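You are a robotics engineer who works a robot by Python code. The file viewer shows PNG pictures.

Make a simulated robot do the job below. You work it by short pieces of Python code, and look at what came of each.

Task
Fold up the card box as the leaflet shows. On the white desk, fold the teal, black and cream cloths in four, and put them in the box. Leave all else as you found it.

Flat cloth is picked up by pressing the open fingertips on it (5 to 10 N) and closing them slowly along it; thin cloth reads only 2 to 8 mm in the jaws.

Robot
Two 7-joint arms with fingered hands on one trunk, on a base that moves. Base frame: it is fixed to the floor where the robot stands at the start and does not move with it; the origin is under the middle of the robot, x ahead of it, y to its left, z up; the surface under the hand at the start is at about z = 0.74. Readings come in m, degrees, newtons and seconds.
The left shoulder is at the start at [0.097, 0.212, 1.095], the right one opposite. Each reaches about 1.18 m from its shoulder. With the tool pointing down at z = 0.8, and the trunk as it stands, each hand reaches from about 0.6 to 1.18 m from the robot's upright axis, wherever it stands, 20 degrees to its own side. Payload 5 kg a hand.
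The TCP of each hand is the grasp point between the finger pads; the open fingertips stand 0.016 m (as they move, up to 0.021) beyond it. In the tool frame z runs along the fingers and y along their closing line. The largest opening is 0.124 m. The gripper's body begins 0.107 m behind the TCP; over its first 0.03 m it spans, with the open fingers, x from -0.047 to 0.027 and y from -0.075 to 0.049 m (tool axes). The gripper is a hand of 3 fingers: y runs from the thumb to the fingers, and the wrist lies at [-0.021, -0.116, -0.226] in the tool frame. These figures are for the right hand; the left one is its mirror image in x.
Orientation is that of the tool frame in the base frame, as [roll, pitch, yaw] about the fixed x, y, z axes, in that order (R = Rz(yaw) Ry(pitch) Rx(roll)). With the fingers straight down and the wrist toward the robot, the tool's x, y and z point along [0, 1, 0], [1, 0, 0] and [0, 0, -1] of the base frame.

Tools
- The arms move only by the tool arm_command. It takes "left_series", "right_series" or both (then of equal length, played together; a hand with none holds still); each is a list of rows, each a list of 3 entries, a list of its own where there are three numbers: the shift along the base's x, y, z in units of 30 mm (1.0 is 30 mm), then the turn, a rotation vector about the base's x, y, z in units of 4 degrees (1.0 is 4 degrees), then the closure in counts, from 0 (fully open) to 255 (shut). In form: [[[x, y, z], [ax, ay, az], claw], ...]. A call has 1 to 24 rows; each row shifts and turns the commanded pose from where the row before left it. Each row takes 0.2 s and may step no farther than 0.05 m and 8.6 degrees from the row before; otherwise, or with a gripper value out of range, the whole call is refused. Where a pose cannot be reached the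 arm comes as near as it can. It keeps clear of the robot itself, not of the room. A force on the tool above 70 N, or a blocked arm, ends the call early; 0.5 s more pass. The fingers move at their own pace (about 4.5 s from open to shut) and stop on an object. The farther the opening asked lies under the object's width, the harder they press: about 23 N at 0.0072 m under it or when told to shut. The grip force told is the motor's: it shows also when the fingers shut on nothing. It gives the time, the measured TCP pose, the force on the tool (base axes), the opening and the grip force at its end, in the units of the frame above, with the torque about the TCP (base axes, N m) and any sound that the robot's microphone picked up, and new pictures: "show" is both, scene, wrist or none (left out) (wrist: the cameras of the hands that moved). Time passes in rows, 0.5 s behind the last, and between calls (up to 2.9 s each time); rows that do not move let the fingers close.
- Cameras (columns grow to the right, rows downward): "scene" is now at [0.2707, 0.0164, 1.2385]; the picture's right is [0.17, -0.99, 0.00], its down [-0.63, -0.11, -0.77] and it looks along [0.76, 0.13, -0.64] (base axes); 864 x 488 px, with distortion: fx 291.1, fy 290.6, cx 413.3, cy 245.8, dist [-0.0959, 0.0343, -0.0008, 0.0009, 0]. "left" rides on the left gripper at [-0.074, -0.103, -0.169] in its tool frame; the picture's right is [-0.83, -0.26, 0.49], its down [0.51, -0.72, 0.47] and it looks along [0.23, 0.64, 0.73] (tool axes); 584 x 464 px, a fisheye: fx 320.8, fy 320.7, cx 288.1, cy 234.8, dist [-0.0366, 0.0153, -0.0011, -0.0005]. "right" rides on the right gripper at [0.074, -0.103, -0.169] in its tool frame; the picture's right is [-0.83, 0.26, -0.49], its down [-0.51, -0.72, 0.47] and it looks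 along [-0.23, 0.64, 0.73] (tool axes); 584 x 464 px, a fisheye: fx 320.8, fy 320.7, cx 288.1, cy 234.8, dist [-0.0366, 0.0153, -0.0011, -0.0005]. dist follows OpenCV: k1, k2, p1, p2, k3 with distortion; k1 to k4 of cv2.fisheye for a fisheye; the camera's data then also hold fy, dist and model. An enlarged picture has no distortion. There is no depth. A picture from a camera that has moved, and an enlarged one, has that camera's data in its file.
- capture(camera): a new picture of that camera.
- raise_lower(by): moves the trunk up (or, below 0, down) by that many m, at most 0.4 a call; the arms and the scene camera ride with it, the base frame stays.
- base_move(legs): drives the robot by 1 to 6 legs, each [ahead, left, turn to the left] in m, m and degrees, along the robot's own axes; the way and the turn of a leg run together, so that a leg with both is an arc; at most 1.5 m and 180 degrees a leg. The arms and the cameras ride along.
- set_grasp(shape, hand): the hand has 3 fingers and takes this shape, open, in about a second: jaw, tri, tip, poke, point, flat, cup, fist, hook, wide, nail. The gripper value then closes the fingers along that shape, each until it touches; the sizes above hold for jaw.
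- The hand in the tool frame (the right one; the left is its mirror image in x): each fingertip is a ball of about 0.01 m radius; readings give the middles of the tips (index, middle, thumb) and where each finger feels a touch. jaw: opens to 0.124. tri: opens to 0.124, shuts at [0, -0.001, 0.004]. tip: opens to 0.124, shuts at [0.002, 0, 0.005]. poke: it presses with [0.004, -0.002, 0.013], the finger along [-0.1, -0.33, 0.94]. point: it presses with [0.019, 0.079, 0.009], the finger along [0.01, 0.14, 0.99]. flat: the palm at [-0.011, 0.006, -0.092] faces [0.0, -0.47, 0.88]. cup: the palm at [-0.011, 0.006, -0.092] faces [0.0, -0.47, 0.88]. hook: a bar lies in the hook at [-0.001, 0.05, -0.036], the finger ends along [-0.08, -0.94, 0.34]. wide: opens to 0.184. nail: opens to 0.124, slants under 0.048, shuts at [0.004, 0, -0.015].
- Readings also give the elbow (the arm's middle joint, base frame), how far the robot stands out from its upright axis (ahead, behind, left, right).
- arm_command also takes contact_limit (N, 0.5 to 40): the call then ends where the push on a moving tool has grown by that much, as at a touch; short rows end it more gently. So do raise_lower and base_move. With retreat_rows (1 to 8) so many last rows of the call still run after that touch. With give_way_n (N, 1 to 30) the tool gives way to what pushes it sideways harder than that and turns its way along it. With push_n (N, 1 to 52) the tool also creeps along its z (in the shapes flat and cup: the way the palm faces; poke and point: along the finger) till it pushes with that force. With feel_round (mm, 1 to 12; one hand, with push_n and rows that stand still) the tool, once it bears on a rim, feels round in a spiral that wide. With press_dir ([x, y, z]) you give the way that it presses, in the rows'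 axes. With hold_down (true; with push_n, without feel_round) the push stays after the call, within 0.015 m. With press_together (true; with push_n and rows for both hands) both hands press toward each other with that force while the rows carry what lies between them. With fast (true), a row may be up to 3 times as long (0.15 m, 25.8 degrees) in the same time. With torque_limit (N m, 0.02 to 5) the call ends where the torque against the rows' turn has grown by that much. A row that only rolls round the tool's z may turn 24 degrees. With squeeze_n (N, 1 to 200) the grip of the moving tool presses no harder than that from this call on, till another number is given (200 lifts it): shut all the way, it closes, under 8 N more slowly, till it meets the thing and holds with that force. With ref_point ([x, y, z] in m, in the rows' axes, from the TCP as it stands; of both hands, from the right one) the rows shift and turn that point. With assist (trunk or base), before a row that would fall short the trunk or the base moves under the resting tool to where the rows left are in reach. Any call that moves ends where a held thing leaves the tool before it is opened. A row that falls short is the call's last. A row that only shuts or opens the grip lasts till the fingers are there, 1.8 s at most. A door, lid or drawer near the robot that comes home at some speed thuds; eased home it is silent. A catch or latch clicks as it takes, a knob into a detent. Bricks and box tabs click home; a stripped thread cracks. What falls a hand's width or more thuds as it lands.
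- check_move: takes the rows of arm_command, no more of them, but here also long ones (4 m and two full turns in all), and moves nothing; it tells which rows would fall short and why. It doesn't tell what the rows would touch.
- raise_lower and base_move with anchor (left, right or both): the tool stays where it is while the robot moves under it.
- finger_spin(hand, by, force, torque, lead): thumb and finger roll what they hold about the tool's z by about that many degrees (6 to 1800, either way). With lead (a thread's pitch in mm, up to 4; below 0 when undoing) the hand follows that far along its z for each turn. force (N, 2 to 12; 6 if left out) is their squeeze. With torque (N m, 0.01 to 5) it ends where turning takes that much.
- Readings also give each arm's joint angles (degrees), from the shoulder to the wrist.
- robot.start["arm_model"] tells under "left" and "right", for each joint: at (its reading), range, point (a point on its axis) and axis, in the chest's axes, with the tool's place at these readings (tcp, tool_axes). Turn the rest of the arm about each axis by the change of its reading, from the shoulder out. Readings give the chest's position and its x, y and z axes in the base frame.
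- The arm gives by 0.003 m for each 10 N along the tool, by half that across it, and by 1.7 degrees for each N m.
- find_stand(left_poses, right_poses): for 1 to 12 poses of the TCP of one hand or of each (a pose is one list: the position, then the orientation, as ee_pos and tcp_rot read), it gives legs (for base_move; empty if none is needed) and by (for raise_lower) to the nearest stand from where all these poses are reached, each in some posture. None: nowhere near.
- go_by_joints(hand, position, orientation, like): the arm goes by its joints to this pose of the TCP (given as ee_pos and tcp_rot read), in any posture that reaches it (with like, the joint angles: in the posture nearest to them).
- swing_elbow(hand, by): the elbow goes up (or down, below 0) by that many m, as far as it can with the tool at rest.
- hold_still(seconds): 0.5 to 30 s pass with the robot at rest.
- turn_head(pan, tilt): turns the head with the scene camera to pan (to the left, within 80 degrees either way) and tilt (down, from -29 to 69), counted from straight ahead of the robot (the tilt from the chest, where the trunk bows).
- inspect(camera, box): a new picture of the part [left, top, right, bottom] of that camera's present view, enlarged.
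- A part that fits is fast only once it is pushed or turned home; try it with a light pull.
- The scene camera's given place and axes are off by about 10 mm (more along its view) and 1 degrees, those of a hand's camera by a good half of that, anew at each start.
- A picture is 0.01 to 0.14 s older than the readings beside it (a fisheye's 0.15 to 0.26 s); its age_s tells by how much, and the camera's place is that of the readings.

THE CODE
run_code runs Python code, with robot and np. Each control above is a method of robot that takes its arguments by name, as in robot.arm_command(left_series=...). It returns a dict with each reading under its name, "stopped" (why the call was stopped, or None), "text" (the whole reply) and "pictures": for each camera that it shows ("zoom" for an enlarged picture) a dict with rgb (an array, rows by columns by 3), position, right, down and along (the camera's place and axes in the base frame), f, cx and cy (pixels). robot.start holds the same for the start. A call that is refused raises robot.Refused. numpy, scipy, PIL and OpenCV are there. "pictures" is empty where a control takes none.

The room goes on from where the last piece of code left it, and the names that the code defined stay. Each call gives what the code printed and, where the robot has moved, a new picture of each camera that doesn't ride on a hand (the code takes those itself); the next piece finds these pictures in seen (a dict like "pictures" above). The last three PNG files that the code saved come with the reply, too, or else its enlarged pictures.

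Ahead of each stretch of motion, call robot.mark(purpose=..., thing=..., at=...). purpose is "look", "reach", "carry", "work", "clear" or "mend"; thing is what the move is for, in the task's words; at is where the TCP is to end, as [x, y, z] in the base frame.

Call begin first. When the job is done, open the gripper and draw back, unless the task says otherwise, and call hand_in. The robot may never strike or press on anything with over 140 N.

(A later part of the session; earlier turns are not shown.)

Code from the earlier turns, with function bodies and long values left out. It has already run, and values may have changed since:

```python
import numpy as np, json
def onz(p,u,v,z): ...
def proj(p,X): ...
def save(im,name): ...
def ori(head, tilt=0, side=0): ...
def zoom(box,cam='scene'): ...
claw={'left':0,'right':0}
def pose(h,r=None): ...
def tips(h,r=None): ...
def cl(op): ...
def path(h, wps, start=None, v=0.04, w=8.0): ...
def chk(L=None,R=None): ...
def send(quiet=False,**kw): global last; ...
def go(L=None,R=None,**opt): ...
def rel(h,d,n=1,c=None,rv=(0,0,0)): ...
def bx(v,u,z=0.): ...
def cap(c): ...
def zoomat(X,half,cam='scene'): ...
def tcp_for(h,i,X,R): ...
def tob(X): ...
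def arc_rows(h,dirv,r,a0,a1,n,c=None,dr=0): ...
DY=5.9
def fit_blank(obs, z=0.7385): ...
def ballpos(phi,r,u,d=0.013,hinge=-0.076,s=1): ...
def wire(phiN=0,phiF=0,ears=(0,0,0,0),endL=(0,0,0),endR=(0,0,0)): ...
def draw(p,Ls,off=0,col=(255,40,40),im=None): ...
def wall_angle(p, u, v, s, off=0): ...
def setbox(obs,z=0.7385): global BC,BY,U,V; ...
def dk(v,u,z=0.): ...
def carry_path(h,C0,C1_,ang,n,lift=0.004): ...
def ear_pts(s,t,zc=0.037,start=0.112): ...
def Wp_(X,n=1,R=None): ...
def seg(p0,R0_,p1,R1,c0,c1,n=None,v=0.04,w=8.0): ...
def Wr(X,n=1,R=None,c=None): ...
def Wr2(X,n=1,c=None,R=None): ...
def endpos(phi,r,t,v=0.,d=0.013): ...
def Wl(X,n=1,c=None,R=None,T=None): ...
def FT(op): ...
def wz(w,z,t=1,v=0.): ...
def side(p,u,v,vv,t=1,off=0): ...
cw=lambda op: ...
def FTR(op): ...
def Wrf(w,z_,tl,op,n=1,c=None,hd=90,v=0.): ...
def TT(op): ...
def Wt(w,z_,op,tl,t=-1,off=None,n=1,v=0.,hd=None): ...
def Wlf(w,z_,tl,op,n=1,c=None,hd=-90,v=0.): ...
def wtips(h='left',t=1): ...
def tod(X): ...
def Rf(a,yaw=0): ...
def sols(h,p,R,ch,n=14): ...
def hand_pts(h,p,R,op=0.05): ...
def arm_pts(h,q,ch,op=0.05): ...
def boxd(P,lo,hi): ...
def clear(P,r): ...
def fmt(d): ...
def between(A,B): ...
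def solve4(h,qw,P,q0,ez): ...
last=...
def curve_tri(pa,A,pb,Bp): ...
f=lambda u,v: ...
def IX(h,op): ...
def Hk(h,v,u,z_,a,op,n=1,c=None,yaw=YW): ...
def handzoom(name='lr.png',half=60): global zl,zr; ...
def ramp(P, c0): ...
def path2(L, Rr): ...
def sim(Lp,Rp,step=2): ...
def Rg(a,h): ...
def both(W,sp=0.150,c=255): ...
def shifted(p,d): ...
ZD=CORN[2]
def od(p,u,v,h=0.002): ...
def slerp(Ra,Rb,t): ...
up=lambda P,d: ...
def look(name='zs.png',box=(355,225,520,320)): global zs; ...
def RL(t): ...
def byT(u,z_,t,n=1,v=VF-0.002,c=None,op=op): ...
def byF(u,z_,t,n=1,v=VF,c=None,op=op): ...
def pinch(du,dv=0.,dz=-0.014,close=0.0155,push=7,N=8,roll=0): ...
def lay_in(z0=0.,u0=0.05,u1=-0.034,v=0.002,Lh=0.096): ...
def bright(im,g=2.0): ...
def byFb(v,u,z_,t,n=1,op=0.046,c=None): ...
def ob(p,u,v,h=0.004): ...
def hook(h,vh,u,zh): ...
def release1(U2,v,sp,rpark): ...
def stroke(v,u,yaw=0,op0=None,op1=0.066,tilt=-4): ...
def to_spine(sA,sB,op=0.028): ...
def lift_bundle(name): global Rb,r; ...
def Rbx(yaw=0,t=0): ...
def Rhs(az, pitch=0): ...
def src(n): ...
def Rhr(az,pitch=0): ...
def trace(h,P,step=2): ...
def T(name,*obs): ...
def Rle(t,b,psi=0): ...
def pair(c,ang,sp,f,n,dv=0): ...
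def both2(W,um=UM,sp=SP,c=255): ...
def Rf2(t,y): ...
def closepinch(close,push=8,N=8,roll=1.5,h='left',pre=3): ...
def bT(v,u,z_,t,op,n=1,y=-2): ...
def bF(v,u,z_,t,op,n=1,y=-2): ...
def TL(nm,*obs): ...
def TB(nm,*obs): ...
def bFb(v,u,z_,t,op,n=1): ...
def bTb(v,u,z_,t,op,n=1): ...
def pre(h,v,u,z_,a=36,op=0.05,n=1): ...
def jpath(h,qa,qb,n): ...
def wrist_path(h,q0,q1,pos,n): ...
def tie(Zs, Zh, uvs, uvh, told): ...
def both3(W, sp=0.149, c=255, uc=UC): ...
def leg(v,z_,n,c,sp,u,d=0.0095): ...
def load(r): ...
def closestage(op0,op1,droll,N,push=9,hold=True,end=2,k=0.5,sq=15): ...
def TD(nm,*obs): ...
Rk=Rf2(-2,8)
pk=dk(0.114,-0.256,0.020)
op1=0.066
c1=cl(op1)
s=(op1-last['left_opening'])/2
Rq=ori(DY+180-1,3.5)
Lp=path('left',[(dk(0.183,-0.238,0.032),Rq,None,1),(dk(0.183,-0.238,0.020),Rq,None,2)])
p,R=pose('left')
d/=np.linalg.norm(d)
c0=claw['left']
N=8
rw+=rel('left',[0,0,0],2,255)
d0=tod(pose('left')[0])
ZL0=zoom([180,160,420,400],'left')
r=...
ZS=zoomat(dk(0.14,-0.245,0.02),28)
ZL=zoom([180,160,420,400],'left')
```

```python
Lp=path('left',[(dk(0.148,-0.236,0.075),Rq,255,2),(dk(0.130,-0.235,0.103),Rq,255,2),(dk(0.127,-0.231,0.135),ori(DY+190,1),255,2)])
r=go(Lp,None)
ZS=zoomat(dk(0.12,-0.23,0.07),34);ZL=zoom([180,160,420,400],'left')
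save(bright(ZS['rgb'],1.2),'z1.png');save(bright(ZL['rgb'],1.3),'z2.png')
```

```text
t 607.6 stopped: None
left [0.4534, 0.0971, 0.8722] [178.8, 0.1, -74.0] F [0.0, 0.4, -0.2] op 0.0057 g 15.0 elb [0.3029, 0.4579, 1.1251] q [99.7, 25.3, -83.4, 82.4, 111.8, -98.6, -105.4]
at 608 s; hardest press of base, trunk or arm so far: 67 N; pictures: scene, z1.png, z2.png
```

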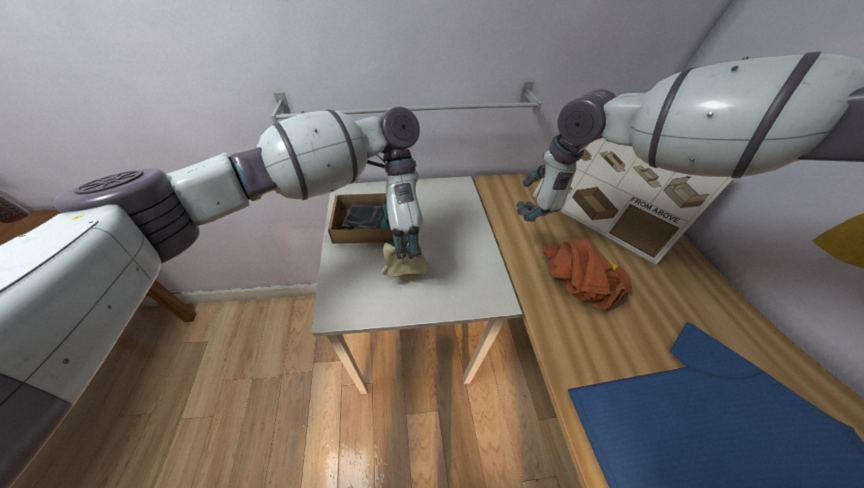

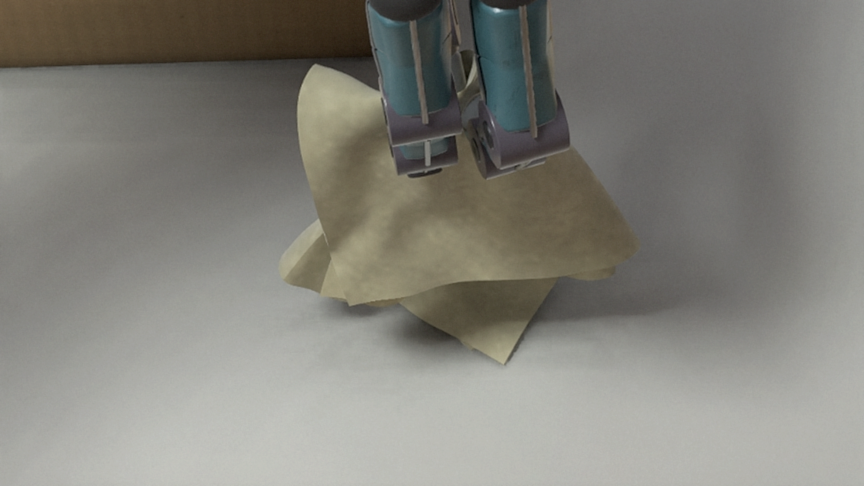

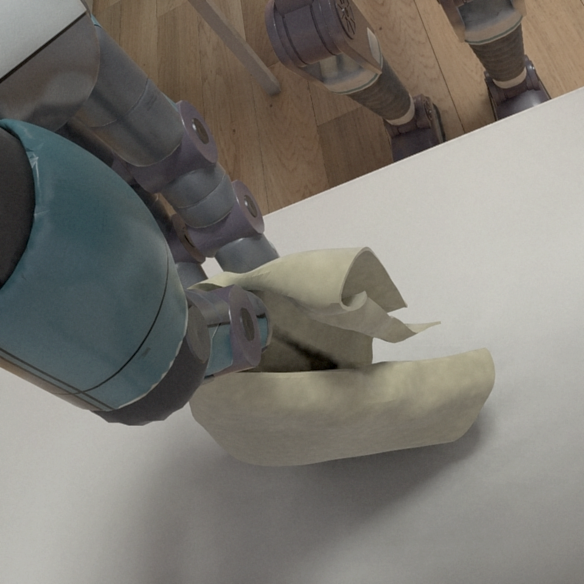

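```python
ZS=zoomat(dk(0.12,-0.235,0.06),26);ZL=zoom([220,220,410,390],'left')
save(bright(ZS['rgb'],1.4),'z1.png');save(bright(ZL['rgb'],1.4),'z2.png')
print(last['left_fingertips'],last['left_opening'])
```

```text
[[-0.0096, 0.0121, 0.0049], [0.0146, 0.0099, 0.0029], [0.0011, -0.0066, 0.0002]] 0.0057
at 608 s; hardest press of base, trunk or arm so far: 67 N; pictures: z1.png, z2.png
```

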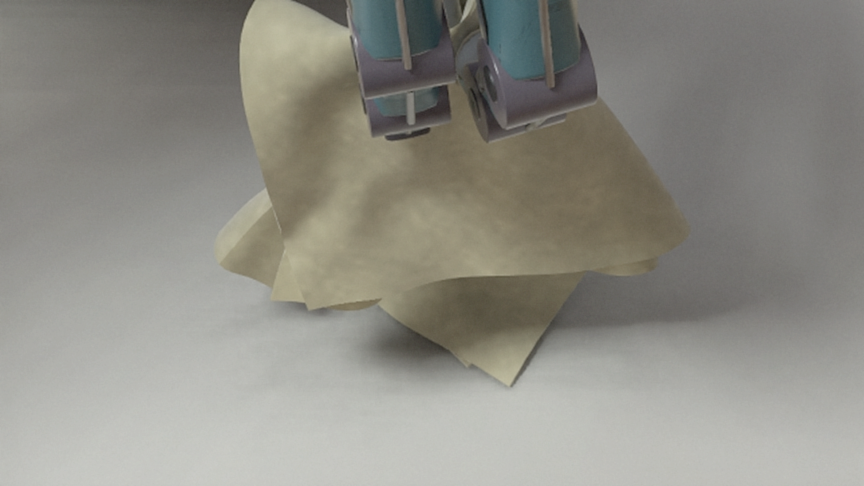

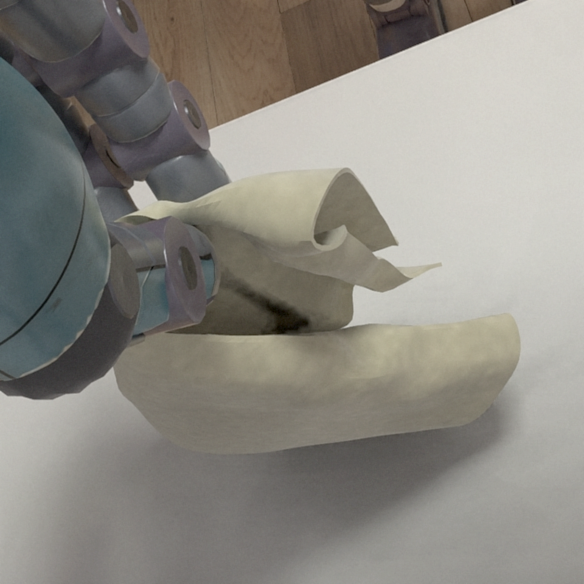

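```python
TD('L4 corner',(ZS,308,310),(ZL,397,245));TD('L3 corner',(ZS,271,300),(ZL,441,264));TD('upper fold end',(ZS,258,2),(ZL,345,168));TD('lower fold end',(ZS,216,250),(ZL,510,318))
print('L2 corner on desk',od(ZS,511,386),'L1',od(ZS,468,368),tod(pose('left')[0]))
for nm,q in (('spine end',(689,235)),('inner spine end',(655,266))):
    print(nm,[tod(onz(ZS,*q,ZD+h)).round(3).tolist() for h in (0.04,0.06,0.08,0.1)])
for q in ((115,370),(200,452),(470,425),(250,335)): print(q,[tod(onz(ZL,*q,ZD+h)).round(3).tolist() for h in (0.02,0.05,0.08,0.11)])
Rc=cap('right');print(proj(Rc,dk(0.13,-0.24,0.06)));save(Rc['rgb'],'z1.png')
```

```text
L4 corner [ 0.1071 -0.1956  0.0527] [0.0026, 0.0026]
L3 corner [ 0.1151 -0.1852  0.0472] [0.003, 0.003]
upper fold end [ 0.1324 -0.1852  0.1491] [0.0078, 0.0078]
lower fold end [ 0.1357 -0.1705  0.0438] [0.0029, 0.0029]
L2 corner on desk [ 0.1109 -0.253 ] L1 [ 0.1181 -0.2413] [ 0.1264 -0.2301  0.1357]
spine end [[0.132, -0.305, 0.04], [0.117, -0.302, 0.06], [0.103, -0.299, 0.08], [0.089, -0.296, 0.1]]
inner spine end [[0.122, -0.294, 0.04], [0.108, -0.292, 0.06], [0.094, -0.289, 0.08], [0.081, -0.287, 0.1]]
(115, 370) [[0.106, -0.323, 0.02], [0.118, -0.303, 0.05], [0.131, -0.283, 0.08], [0.143, -0.263, 0.11]]
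(200, 452) [[0.144, -0.288, 0.02], [0.152, -0.272, 0.05], [0.161, -0.256, 0.08], [0.169, -0.239, 0.11]]
(470, 425) [[0.156, -0.192, 0.02], [0.163, -0.186, 0.05], [0.17, -0.18, 0.08], [0.177, -0.174, 0.11]]
(250, 335) [[0.108, -0.262, 0.02], [0.12, -0.249, 0.05], [0.132, -0.236, 0.08], [0.145, -0.222, 0.11]]
[[469.3409 280.1363]]
at 608 s; hardest press of base, trunk or arm so far: 67 N; pictures: z1.png
```

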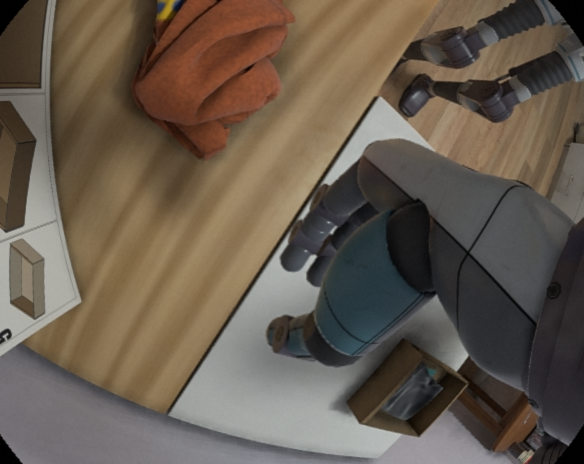

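```python
S=cap('scene');print('round table corner',onz(S,92,212,0.74).round(2),onz(S,5,330,0.74).round(2))
Bv=np.array([0.08,-0.115]);Dd=np.array([1,1])/2**.5;Rt=np.array([1,-1])/2**.5
def dp(h,z_,hd,t=0,n=2,lat=-0.016): q=Bv+Dd*h+Rt*lat;return (dk(q[0],q[1],z_),ori(DY+hd,t),255,n)
W0=[(dk(0.125,-0.215,0.172),ori(DY+197,1),255,2),dp(-0.03,0.178,225,2,6)]
W1=[dp(-0.028,0.160,225,3,2),dp(0.013,0.139,225,3,3),dp(0.045,0.11,236,4,3),dp(0.066,0.082,256,6,3)]
Lp=path('left',W0+W1);sim(Lp,None);chk(Lp)
robot.mark(purpose='mend',thing='cream cloth',at=list(W1[-1][0]))
r=go(Lp[:13],None)
ZS=zoomat(dk(0.09,-0.10,0.06),36);ZL=zoom([200,200,440,420],'left')
save(bright(ZS['rgb'],1.3),'z1.png');save(bright(ZL['rgb'],1.3),'z2.png')
```

```text
round table corner [0.72 1.21 0.74] [0.3  1.07 0.74]
{'l_desk': 0.067} between 0.257 margin 17 {'left': [86.0, 58.0, -77.0, 101.0, 112.0, -60.0, -70.0], 'right': [127.0, 53.0, -115.0, 98.0, 96.0, -61.0, -144.0]}
19 rows: every row is in reach
left fingertips at the last pose, as now bent (base frame): [[0.414, 0.257, 0.814], [0.438, 0.255, 0.816], [0.427, 0.273, 0.816]]
t 611.3 stopped: None
left [0.392, 0.2267, 0.8748] [177.0, -0.2, -39.0] F [0.2, 0.4, -0.1] op 0.0057 g 15.2 elb [0.183, 0.6319, 1.1289] q [94.4, 50.5, -79.3, 102.2, 114.8, -79.6, -83.2]
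at 611 s; hardest press of base, trunk or arm so far: 67 N; pictures: scene, z1.png, z2.png
```

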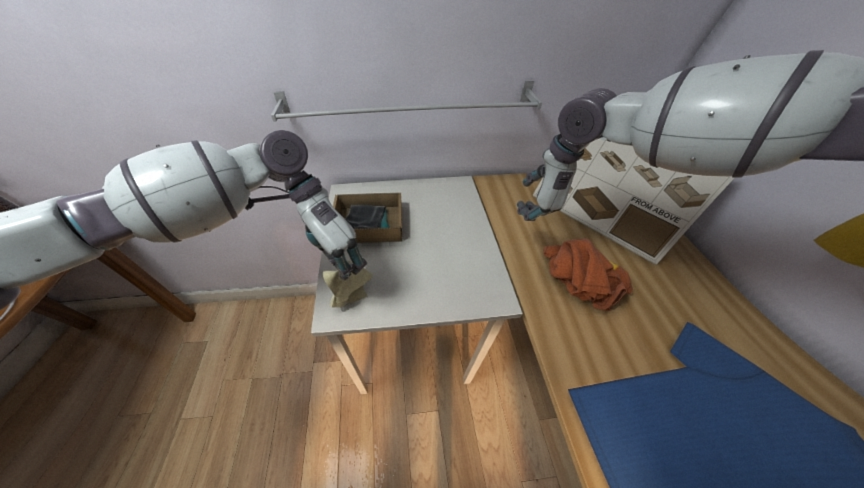

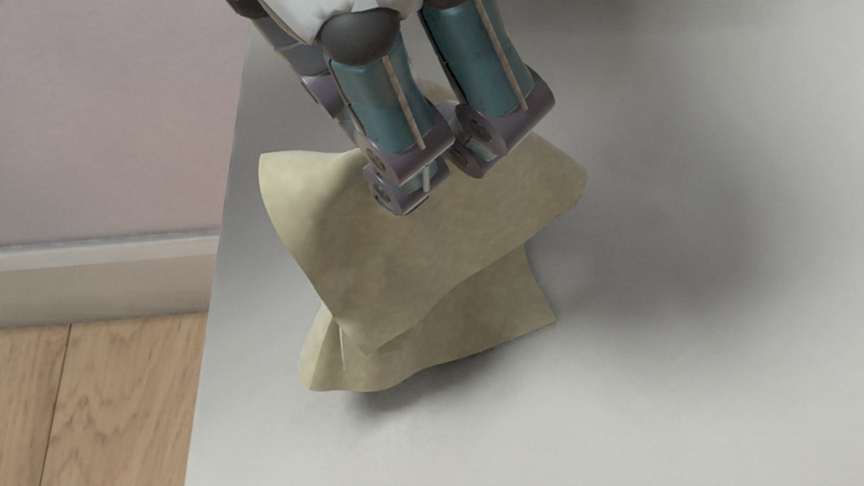

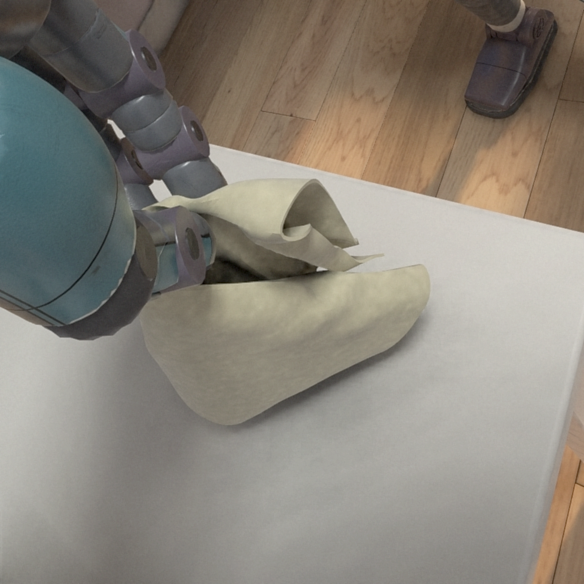

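```python
print('B',od(ZS,556,321),od(ZS,480,352),od(ZS,524,250),'TCP',tod(pose('left')[0]).round(3))
TD('L4 corner',(ZS,366,354),(ZL,358,243));TD('L3 corner',(ZS,344,370),(ZL,383,254));TD('lower fold end',(ZS,303,378),(ZL,425,268));TD('upper fold end',(ZS,260,156),(ZL,314,180))
```

```text
B [ 0.0878 -0.1346] [ 0.0769 -0.1055] [ 0.1216 -0.1216] TCP [ 0.079 -0.095  0.138]
L4 corner [ 0.0469 -0.0726  0.0556] [0.0025, 0.0025]
L3 corner [ 0.0461 -0.0637  0.0478] [0.0021, 0.0021]
lower fold end [ 0.0459 -0.0476  0.0439] [0.0031, 0.0031]
upper fold end [ 0.0605 -0.0525  0.1527] [0.0086, 0.0086]
at 611 s; hardest press of base, trunk or arm so far: 67 N; pictures: none, as the robot has not moved
```

```python
Lp=path('left',[(dk(0.098,-0.071,0.112),ori(DY+243,4),255,3),(dk(0.113,-0.054,0.085),ori(DY+268,6),255,4),(dk(0.121,-0.044,0.064),ori(DY+279,8),255,2)])
sim(Lp,None)
r=go(Lp,None)
ZS=zoomat(dk(0.12,-0.07,0.03),30);ZL=zoom([200,170,440,410],'left')
save(bright(ZS['rgb'],1.3),'z1.png');save(bright(ZL['rgb'],1.3),'z2.png')
```

```text
{'l_desk': 0.048} between 0.394 margin 37 {'left': [83.0, 64.0, -78.0, 107.0, 104.0, -42.0, -50.0], 'right': [128.0, 53.0, -115.0, 98.0, 96.0, -61.0, -144.0]}
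t 614.4 stopped: None
left [0.4291, 0.2814, 0.8005] [172.0, 0.4, 14.8] F [-0.1, 0.4, 0.3] op 0.0057 g 14.9 elb [0.081, 0.699, 1.122] q [83.3, 63.7, -78.6, 106.5, 104.9, -41.6, -50.1]
at 614 s; hardest press of base, trunk or arm so far: 67 N; pictures: scene, z1.png, z2.png
```

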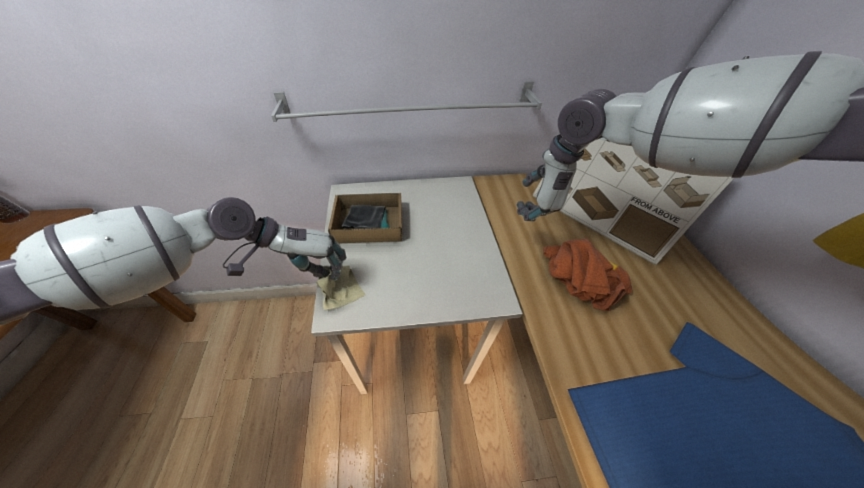

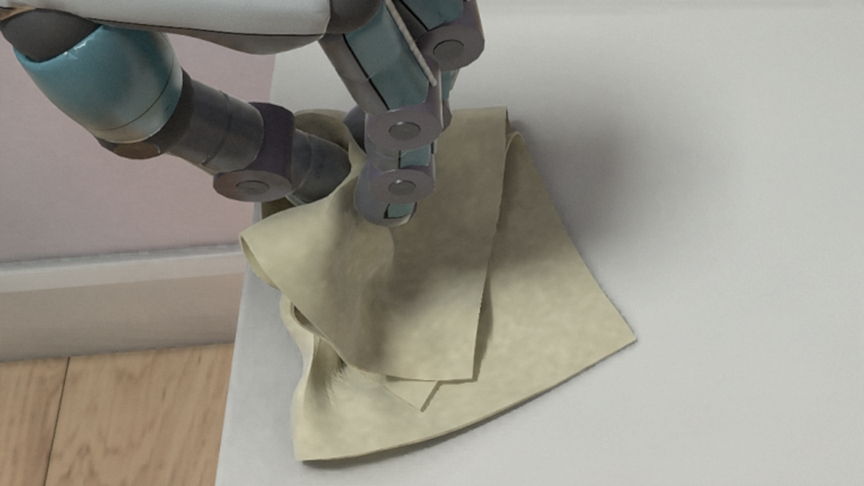

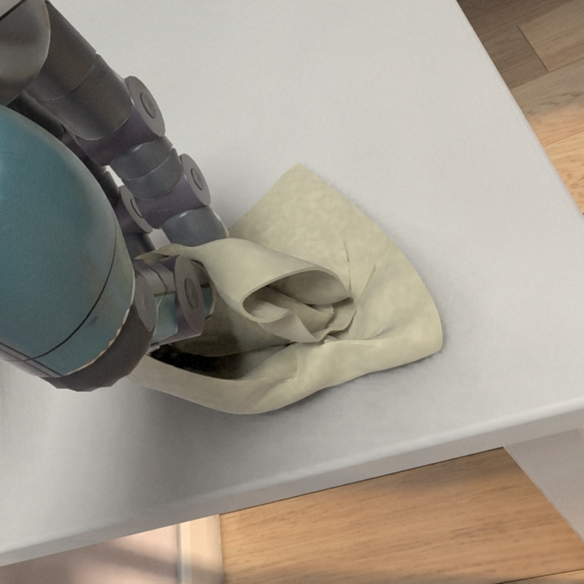

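```python
print('B',od(ZS,636,340),od(ZL,300,164),'fold end',od(ZS,300,460,.006),od(ZL,441,345,.006),'TCP',tod(pose('left')[0]).round(3))
TD('L4 corner',(ZS,473,379),(ZL,343,238));TD('L3 corner',(ZS,422,411),(ZL,375,264));TD('upper fold end',(ZS,240,238),(ZL,247,300))
for nm,q in (('spine end',(506,106)),('inner spine end',(517,132))):
    print(nm,[tod(onz(ZS,*q,ZD+h)).round(3).tolist() for h in (0.01,0.02,0.03,0.04)])
for q in ((135,370),(240,412),(295,400)): print(q,[tod(onz(ZL,*q,ZD+h)).round(3).tolist() for h in (0.01,0.03,0.05,0.07)])
print('apex?',[tod(onz(ZS,310,110,ZD+h)).round(3).tolist() for h in (0.03,0.05,0.07)])
```

```text
B [ 0.0936 -0.1296] [ 0.0913 -0.1253] fold end [ 0.058  -0.0261] [ 0.0555 -0.022 ] TCP [ 0.121 -0.044  0.064]
L4 corner [ 0.0809 -0.0775  0.0044] [0.0016, 0.0016]
L3 corner [ 0.0713 -0.0618  0.0036] [0.0016, 0.0016]
upper fold end [ 0.0948 -0.0201  0.0738] [0.0015, 0.0015]
spine end [[0.187, -0.085, 0.01], [0.179, -0.087, 0.02], [0.172, -0.089, 0.03], [0.164, -0.091, 0.04]]
inner spine end [[0.175, -0.089, 0.01], [0.168, -0.091, 0.02], [0.161, -0.093, 0.03], [0.153, -0.095, 0.04]]
(135, 370) [[0.177, -0.046, 0.01], [0.163, -0.035, 0.03], [0.149, -0.023, 0.05], [0.134, -0.012, 0.07]]
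(240, 412) [[0.13, -0.017, 0.01], [0.12, -0.008, 0.03], [0.11, 0.0, 0.05], [0.1, 0.009, 0.07]]
(295, 400) [[0.108, -0.016, 0.01], [0.101, -0.007, 0.03], [0.093, 0.001, 0.05], [0.085, 0.01, 0.07]]
apex? [[0.176, -0.023, 0.03], [0.161, -0.029, 0.05], [0.146, -0.035, 0.07]]
at 614 s; hardest press of base, trunk or arm so far: 67 N; pictures: none, as the robot has not moved
```

```python
Lp=path('left',[(dk(0.120,-0.054,0.086),ori(DY+288,22),255,3),(dk(0.120,-0.072,0.084),ori(DY+296,36),255,3)])
sim(Lp,None);trace('left',Lp);chk(Lp)
r=go(Lp,None)
ZS=zoomat(dk(0.12,-0.07,0.03),30);ZL=zoom([200,170,440,410],'left')
save(bright(ZS['rgb'],1.3),'z1.png');save(bright(ZL['rgb'],1.3),'z2.png')
```

```text
{'l_desk': 0.055} between 0.45 margin 26 {'left': [53.0, 66.0, -54.0, 111.0, 138.0, -17.0, -83.0], 'right': [127.0, 53.0, -115.0, 98.0, 96.0, -61.0, -144.0]}
0 [ 81.  65. -77. 108. 108. -37. -52.] 0.0 36 [0.07 0.71 1.12]
2 [ 74.  68. -72. 110. 117. -27. -59.] 0.0 34 [0.04 0.72 1.12]
4 [ 62.  68. -63. 111. 131. -19. -74.] 0.0 33 [0.01 0.72 1.09]
5 [ 53.  66. -54. 111. 138. -17. -83.] 0.0 26 [-0.01  0.71  1.06]
6 rows: every row is in reach
left fingertips at the last pose, as now bent (base frame): [[0.429, 0.238, 0.823], [0.448, 0.253, 0.823], [0.43, 0.258, 0.816]]
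t 616.1 stopped: None
left [0.4306, 0.2543, 0.8201] [144.0, -0.2, 32.2] F [-0.5, 0.3, 0.4] op 0.0057 g 15.1 elb [-0.0121, 0.712, 1.061] q [52.6, 66.3, -54.1, 111.4, 138.4, -16.2, -83.1]
at 616 s; hardest press of base, trunk or arm so far: 67 N; pictures: scene, z1.png, z2.png
```

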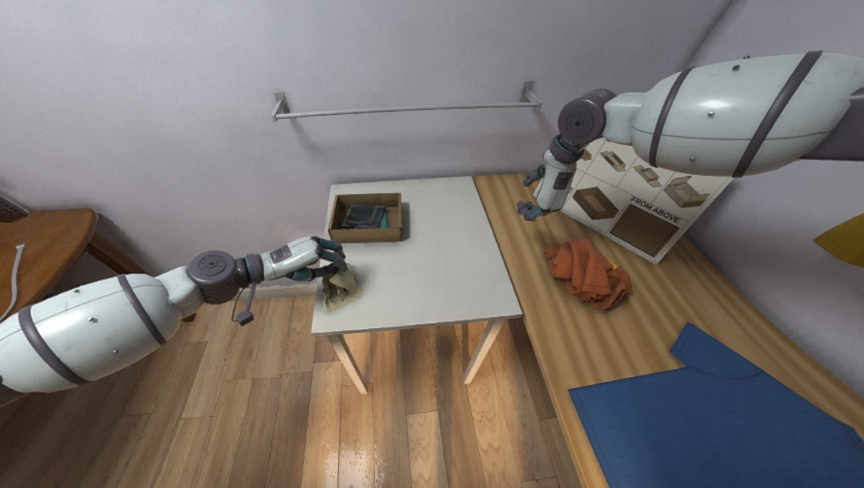

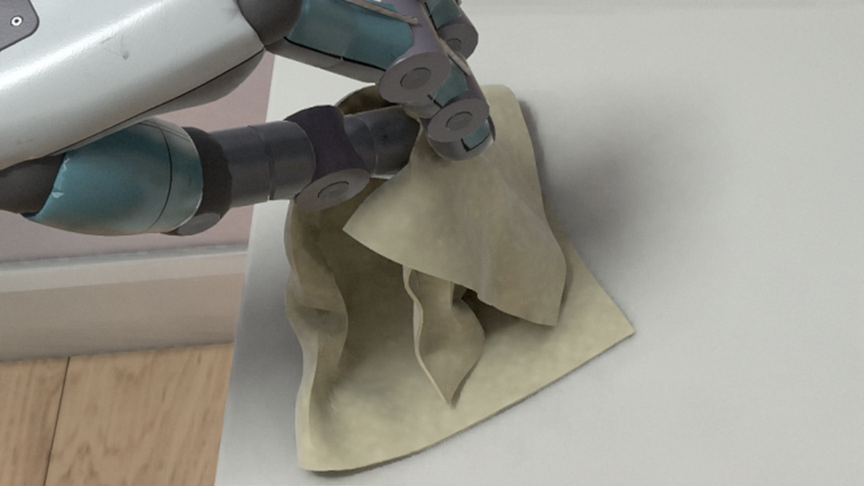

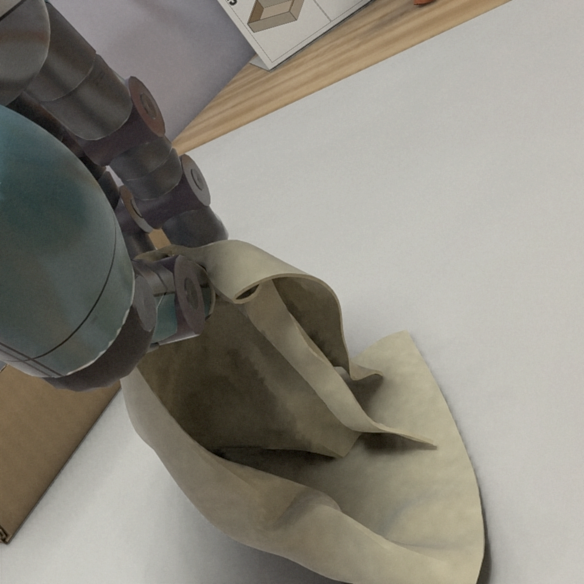

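```python
TD('L4 corner',(ZS,555,325),(ZL,382,376));TD('L3 corner',(ZS,452,405),(ZL,438,447))
Lp=path('left',[(dk(0.122,-0.078,0.106),ori(DY+296,32),255,2),(dk(0.126,-0.104,0.104),ori(DY+296,26),255,3)])
r=go(Lp,None)
ZS=zoomat(dk(0.12,-0.08,0.04),32);ZL=zoom([200,190,460,450],'left')
save(bright(ZS['rgb'],1.3),'z1.png');save(bright(ZL['rgb'],1.3),'z2.png')
```

```text
L4 corner [ 0.0997 -0.1035  0.0017] [0.0019, 0.0019]
L3 corner [ 0.0726 -0.0716  0.0013] [0.0026, 0.0026]
t 617.6 stopped: None
left [0.4395, 0.2217, 0.839] [154.1, 0.3, 32.1] F [-0.4, 0.5, 0.2] op 0.0057 g 14.9 elb [0.079, 0.7101, 1.163] q [95.3, 66.6, -98.6, 115.0, 107.1, -7.4, -39.5]
at 618 s; hardest press of base, trunk or arm so far: 67 N; pictures: scene, z1.png, z2.png
```

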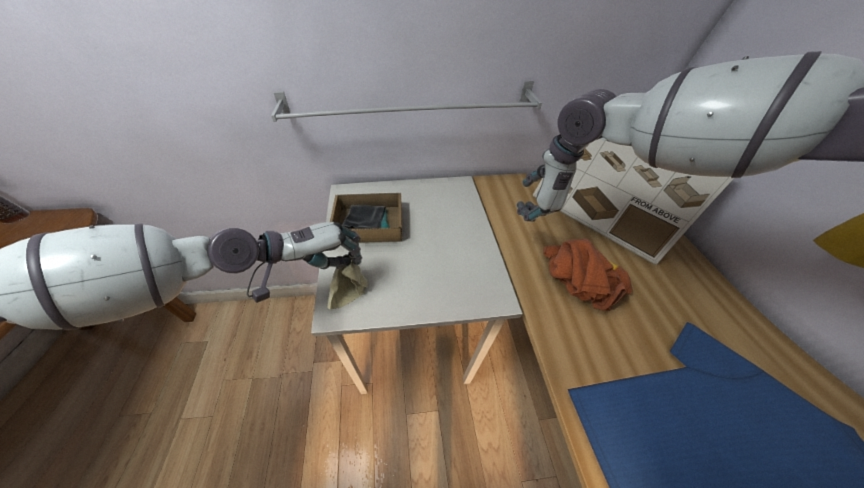

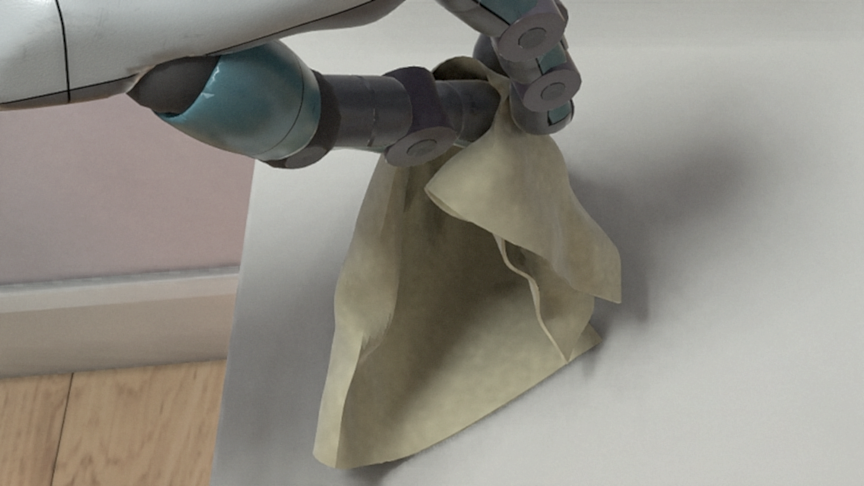

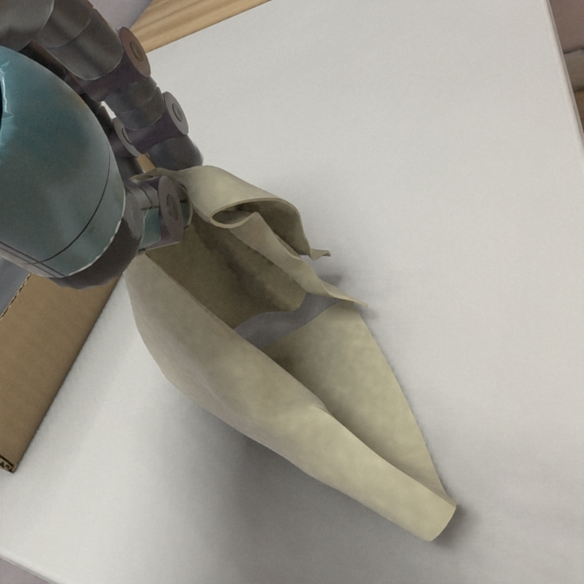

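```python
TD('L4 corner',(ZS,620,302),(ZL,330,254));TD('L3 corner',(ZS,568,361),(ZL,367,303));print('B',od(ZS,600,341),'hem',od(ZS,500,407),od(ZL,385,360));TD('F',(ZS,328,463),(ZL,445,525));print(tod(pose('left')[0]))
```

```text
L4 corner [ 0.102  -0.1366  0.0184] [0.0024, 0.0024]
L3 corner [ 0.0862 -0.1175  0.0082] [0.0026, 0.0026]
B [ 0.1    -0.1276] hem [ 0.0771 -0.0939] [ 0.076  -0.0949]
F [ 0.0505 -0.0407  0.0162] [0.0027, 0.0027]
[ 0.1254 -0.1047  0.1025]
at 618 s; hardest press of base, trunk or arm so far: 67 N; pictures: none, as the robot has not moved
```

```python
W=[(0.125,-0.099,0.090,296,27,2),(0.122,-0.076,0.073,296,28,2),(0.118,-0.052,0.053,295,29,2),(0.116,-0.033,0.035,293,30,2)]
Lp=path('left',[(dk(v,u,z_),ori(DY+hd,t),255,n) for v,u,z_,hd,t,n in W]);sim(Lp,None)
r=go(Lp,None)
ZS=zoomat(dk(0.12,-0.06,0.02),30);ZL=zoom([190,170,450,430],'left')
save(bright(ZS['rgb'],1.3),'z1.png');save(bright(ZL['rgb'],1.3),'z2.png')
```

```text
{'l_desk': 0.016} between 0.411 margin 28 {'left': [54.0, 67.0, -58.0, 106.0, 136.0, -23.0, -84.0], 'right': [127.0, 53.0, -115.0, 98.0, 96.0, -61.0, -144.0]}
t 620.3 stopped: None
left [0.4225, 0.2917, 0.773] [149.8, -0.1, 28.7] F [-0.3, 0.3, 0.6] op 0.0057 g 15.0 elb [-0.0049, 0.7151, 1.074] q [56.6, 67.5, -60.5, 106.1, 139.7, -22.1, -86.4]
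at 620 s; hardest press of base, trunk or arm so far: 67 N; pictures: scene, z1.png, z2.png
```

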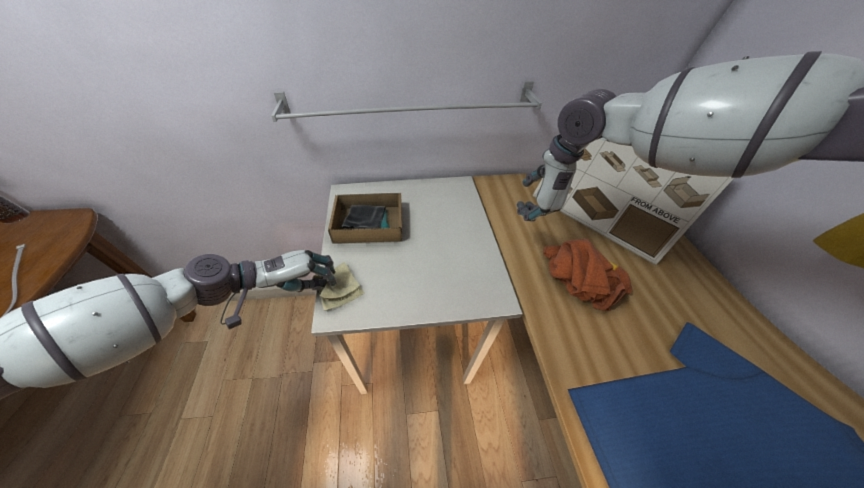

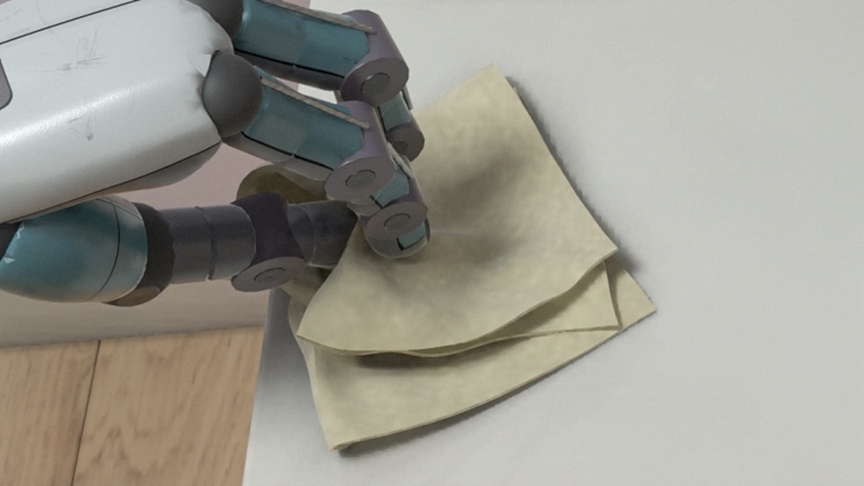

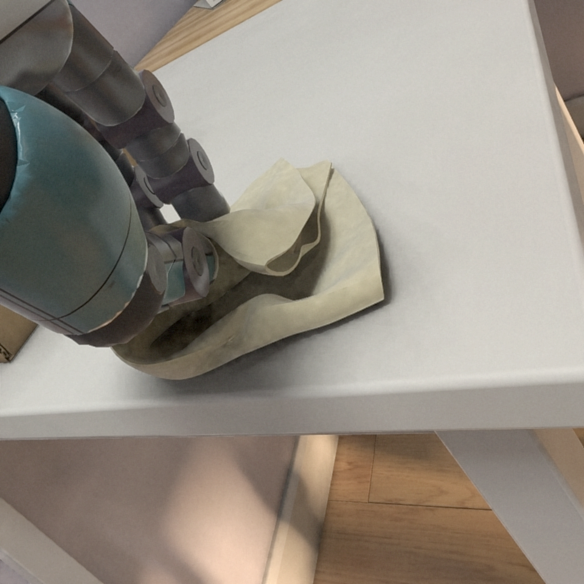

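```python
TD('L4 corner',(ZS,617,250),(ZL,282,159));TD('L3 corner',(ZS,620,329),(ZL,331,162));print('B',od(ZS,655,310));TD('F',(ZS,335,448),(ZL,384,300));TD('upper fold end',(ZS,297,335),(ZL,275,273));TD('apex',(ZS,245,180),(ZL,150,375));print('S',od(ZS,495,66,.014))
print('desk left edge',od(ZS,258,370,0),od(ZS,243,480,0),od(ZL,100,402,0),od(ZL,400,380,0))
```

```text
L4 corner [ 0.1136 -0.1162  0.0139] [0.0019, 0.0019]
L3 corner [ 0.0906 -0.116   0.0035] [0.0011, 0.0011]
B [ 0.0989 -0.1269]
F [ 0.0562 -0.0268  0.0001] [0.0026, 0.0026]
upper fold end [ 0.0816 -0.0193  0.0268] [0.0032, 0.0032]
apex [0.1452 0.0049 0.0139] [0.0092, 0.0092]
S [ 0.1962 -0.0712]
desk left edge [0.0898 0.0014] [0.0507 0.0013] [0.1721 0.0054] [0.0451 0.0045]
at 620 s; hardest press of base, trunk or arm so far: 67 N; pictures: none, as the robot has not moved
```

```python
def frame(th): a=np.radians(th);return np.array([np.cos(a),np.sin(a)]),np.array([-np.sin(a),np.cos(a)])
e1,e2=frame(24);Mm=np.array([0.117,0.028])
def eT(s,z_,t,op,n,hd=290,lat=0.,c=None): q=Mm+e2*s+e1*lat;R=ori(DY+hd,t);return (dk(q[0],q[1],z_)-R@TT(op),R,cl(op) if c is None else c,n)
Wd=[(dk(0.130,0.001,0.033),ori(DY+290,30),255,4)]
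Wr=[eT(-0.016,0.027,30,0.018,3),eT(0.012,0.026,32,0.018,3),eT(0.038,0.018,38,0.03,3)]
Wu=[eT(0.03,-0.022,52,0.05,4),eT(-0.013,-0.021,52,0.05,3),eT(-0.017,0.0,52,0.003,4,c=255),eT(-0.02,0.04,45,0.003,3,c=255)]
Lp=path('left',Wd+Wr+Wu);trace('left',Lp);chk(Lp)
```

```text
0 [ 55.  67. -58. 105. 139. -24. -87.] 0.0 25 [-0.01  0.72  1.07]
2 [ 54.  67. -55. 102. 140. -29. -88.] 0.0 24 [-0.01  0.71  1.07]
4 [ 53.  67. -54. 101. 140. -31. -88.] 0.0 24 [-0.01  0.71  1.07]
6 [ 52.  67. -53. 102. 138. -31. -87.] 0.0 26 [-0.01  0.71  1.06]
8 [ 48.  68. -48. 101. 142. -33. -91.] 0.0 22 [-0.03  0.72  1.06]
10 [ 42.  68. -42. 100. 147. -36. -97.] 0.0 17 [-0.05  0.72  1.06]
12 [  36.   66.  -36.   98.  152.  -40. -103.] 0.0 12 [-0.06  0.72  1.04]
14 [  31.   61.  -30.   94.  155.  -46. -109.] 0.0 9 [-0.08  0.69  1.  ]
16 [  28.   54.  -25.   88.  156.  -53. -113.] 0.0 8 [-0.08  0.66  0.96]
18 [  30.   51.  -25.   89.  152.  -51. -110.] 0.0 12 [-0.07  0.65  0.94]
20 [  30.   49.  -23.   89.  149.  -51. -108.] 0.0 15 [-0.07  0.64  0.93]
22 [  29.   48.  -21.   89.  147.  -52. -107.] 0.0 17 [-0.08  0.64  0.92]
24 [  29.   50.  -20.   92.  144.  -50. -103.] 0.0 20 [-0.08  0.64  0.93]
26 [ 30.  54. -21.  97. 139. -45. -95.] 0.0 25 [-0.08  0.66  0.96]
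26 [ 29.  53. -20.  97. 138. -46. -94.] 0.0 26 [-0.08  0.66  0.95]
27 rows: every row is in reach
left fingertips at the last pose, as now bent (base frame): [[0.428, 0.315, 0.792], [0.448, 0.328, 0.792], [0.431, 0.333, 0.783]]
at 620 s; hardest press of base, trunk or arm so far: 67 N; pictures: scene
```

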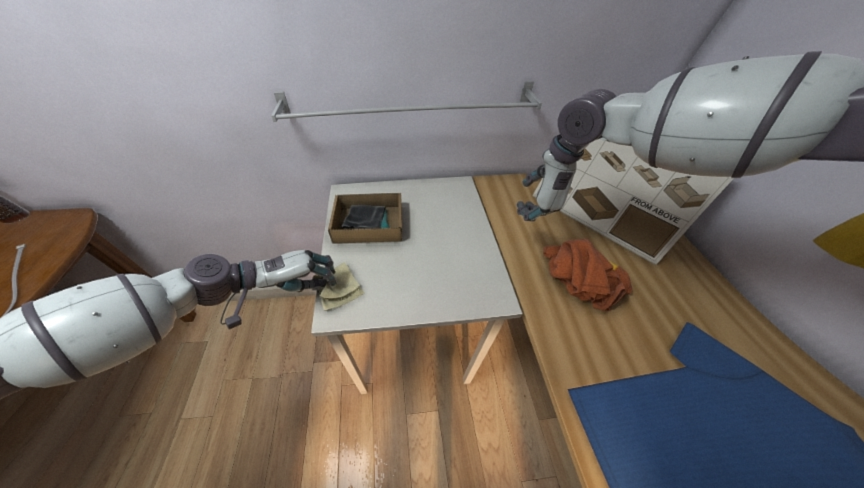

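```python
robot.mark(purpose='mend',thing='cream cloth',at=list(Wd[0][0]))
r=go(path('left',Wd),None)
ZS=zoomat(dk(0.13,-0.03,0.02),30);ZL=zoom([190,170,450,430],'left')
save(bright(ZS['rgb'],1.3),'z1.png');save(bright(ZL['rgb'],1.3),'z2.png')
```

```text
t 621.5 stopped: None
left [0.4335, 0.3274, 0.7692] [150.0, -0.3, 26.0] F [-0.3, 0.3, 0.3] op 0.0057 g 15.2 elb [-0.008, 0.715, 1.071] q [54.8, 67.2, -56.3, 101.0, 142.1, -30.1, -90.5]
at 621 s; hardest press of base, trunk or arm so far: 67 N; pictures: scene, z1.png, z2.png
```

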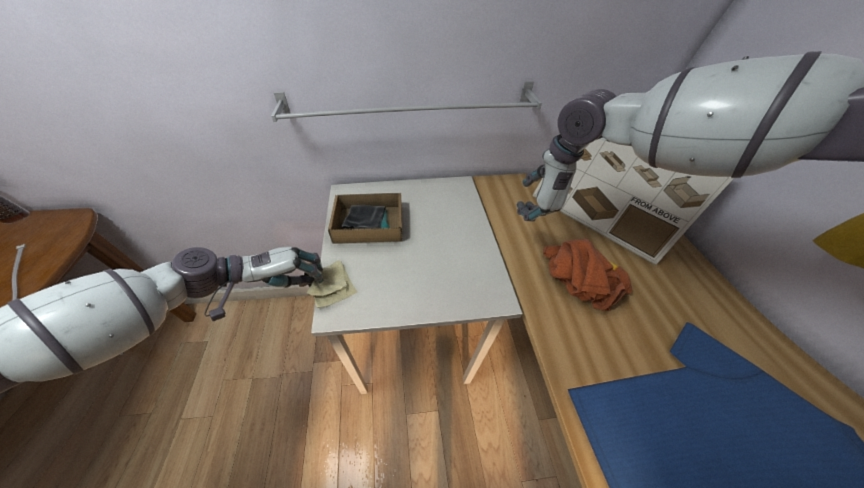

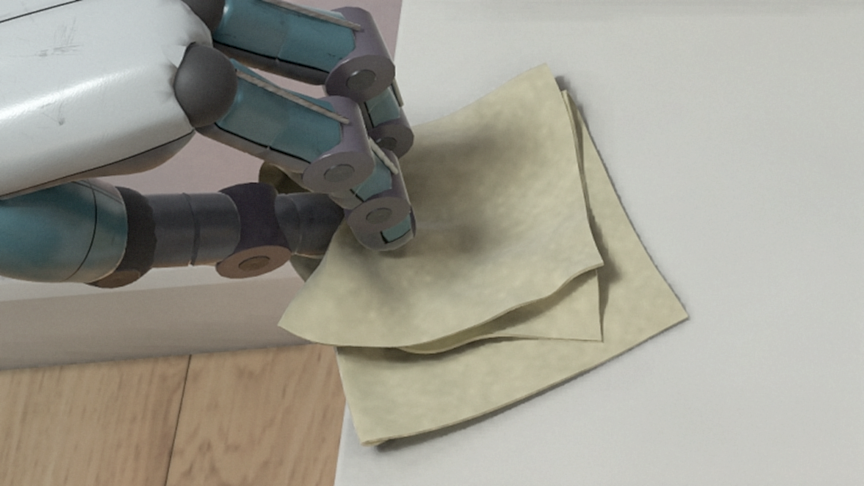

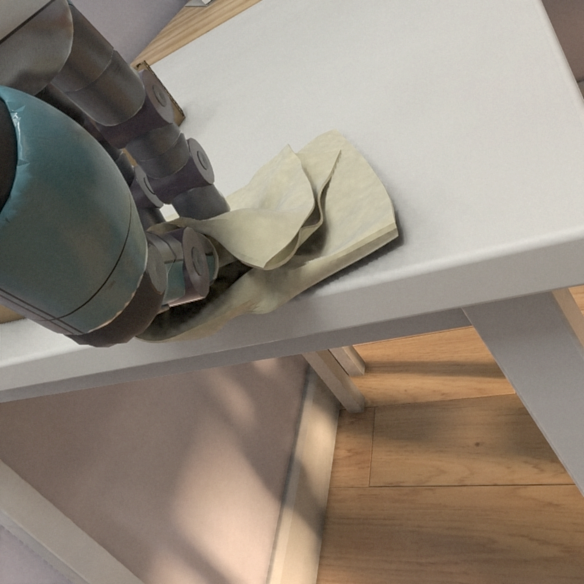

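```python
TD('L4 corner',(ZS,603,264),(ZL,289,144));TD('L3 corner',(ZS,602,341),(ZL,340,149));print('B',od(ZS,689,317),od(ZL,335,128));TD('F',(ZS,362,443),(ZL,398,232));TD('upper fold end',(ZS,278,324),(ZL,265,269));TD('apex',(ZS,262,175),(ZL,140,338));print('S',od(ZS,547,64,.014))
TD('lower fold mid',(ZS,295,268),(ZL,215,330));print([tod(t).round(4) for t in tips('left')])
```

```text
L4 corner [ 0.1166 -0.0828  0.0154] [0.0015, 0.0015]
L3 corner [ 0.0945 -0.0814  0.0038] [0.0013, 0.0013]
B [ 0.1036 -0.1092] [ 0.1003 -0.1065]
F [ 0.0618 -0.0081  0.0066] [0.0021, 0.0021]
upper fold end [0.0971 0.0174 0.0254] [0.0016, 0.0016]
apex [0.1561 0.0307 0.0207] [0.0048, 0.0048]
S [ 0.2057 -0.0578]
lower fold mid [0.1297 0.0213 0.0074] [0.0019, 0.0019]
[array([ 0.1257, -0.0144,  0.0345]), array([ 0.1474, -0.0034,  0.0352]), array([0.1313, 0.0058, 0.0292])]
at 621 s; hardest press of base, trunk or arm so far: 67 N; pictures: none, as the robot has not moved
```

```python
Lp=path('left',[(dk(0.129,0.017,0.030),ori(DY+290,32),255,2),(dk(0.129,0.017,0.028),ori(DY+291,36),255,1),(dk(0.113,-0.010,0.026),ori(DY+293,40),255,4)]);sim(Lp,None)
r=go(Lp,None)
ZS=zoomat(dk(0.13,-0.03,0.02),30);ZL=zoom([190,170,450,430],'left')
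save(bright(ZS['rgb'],1.3),'z1.png');save(bright(ZL['rgb'],1.3),'z2.png')
```

```text
{'l_desk': 0.006} between 0.524 margin 13 {'left': [35.0, 61.0, -36.0, 101.0, 148.0, -33.0, -101.0], 'right': [127.0, 53.0, -115.0, 98.0, 96.0, -61.0, -144.0]}
t 623.3 stopped: None
left [0.4169, 0.3146, 0.763] [140.0, 0.0, 28.7] F [-0.7, 0.6, 0.0] op 0.0057 g 14.9 elb [-0.063, 0.6929, 1.0039] q [34.3, 60.8, -34.5, 100.8, 146.4, -33.3, -99.9]
at 623 s; hardest press of base, trunk or arm so far: 67 N; pictures: scene, z1.png, z2.png
```

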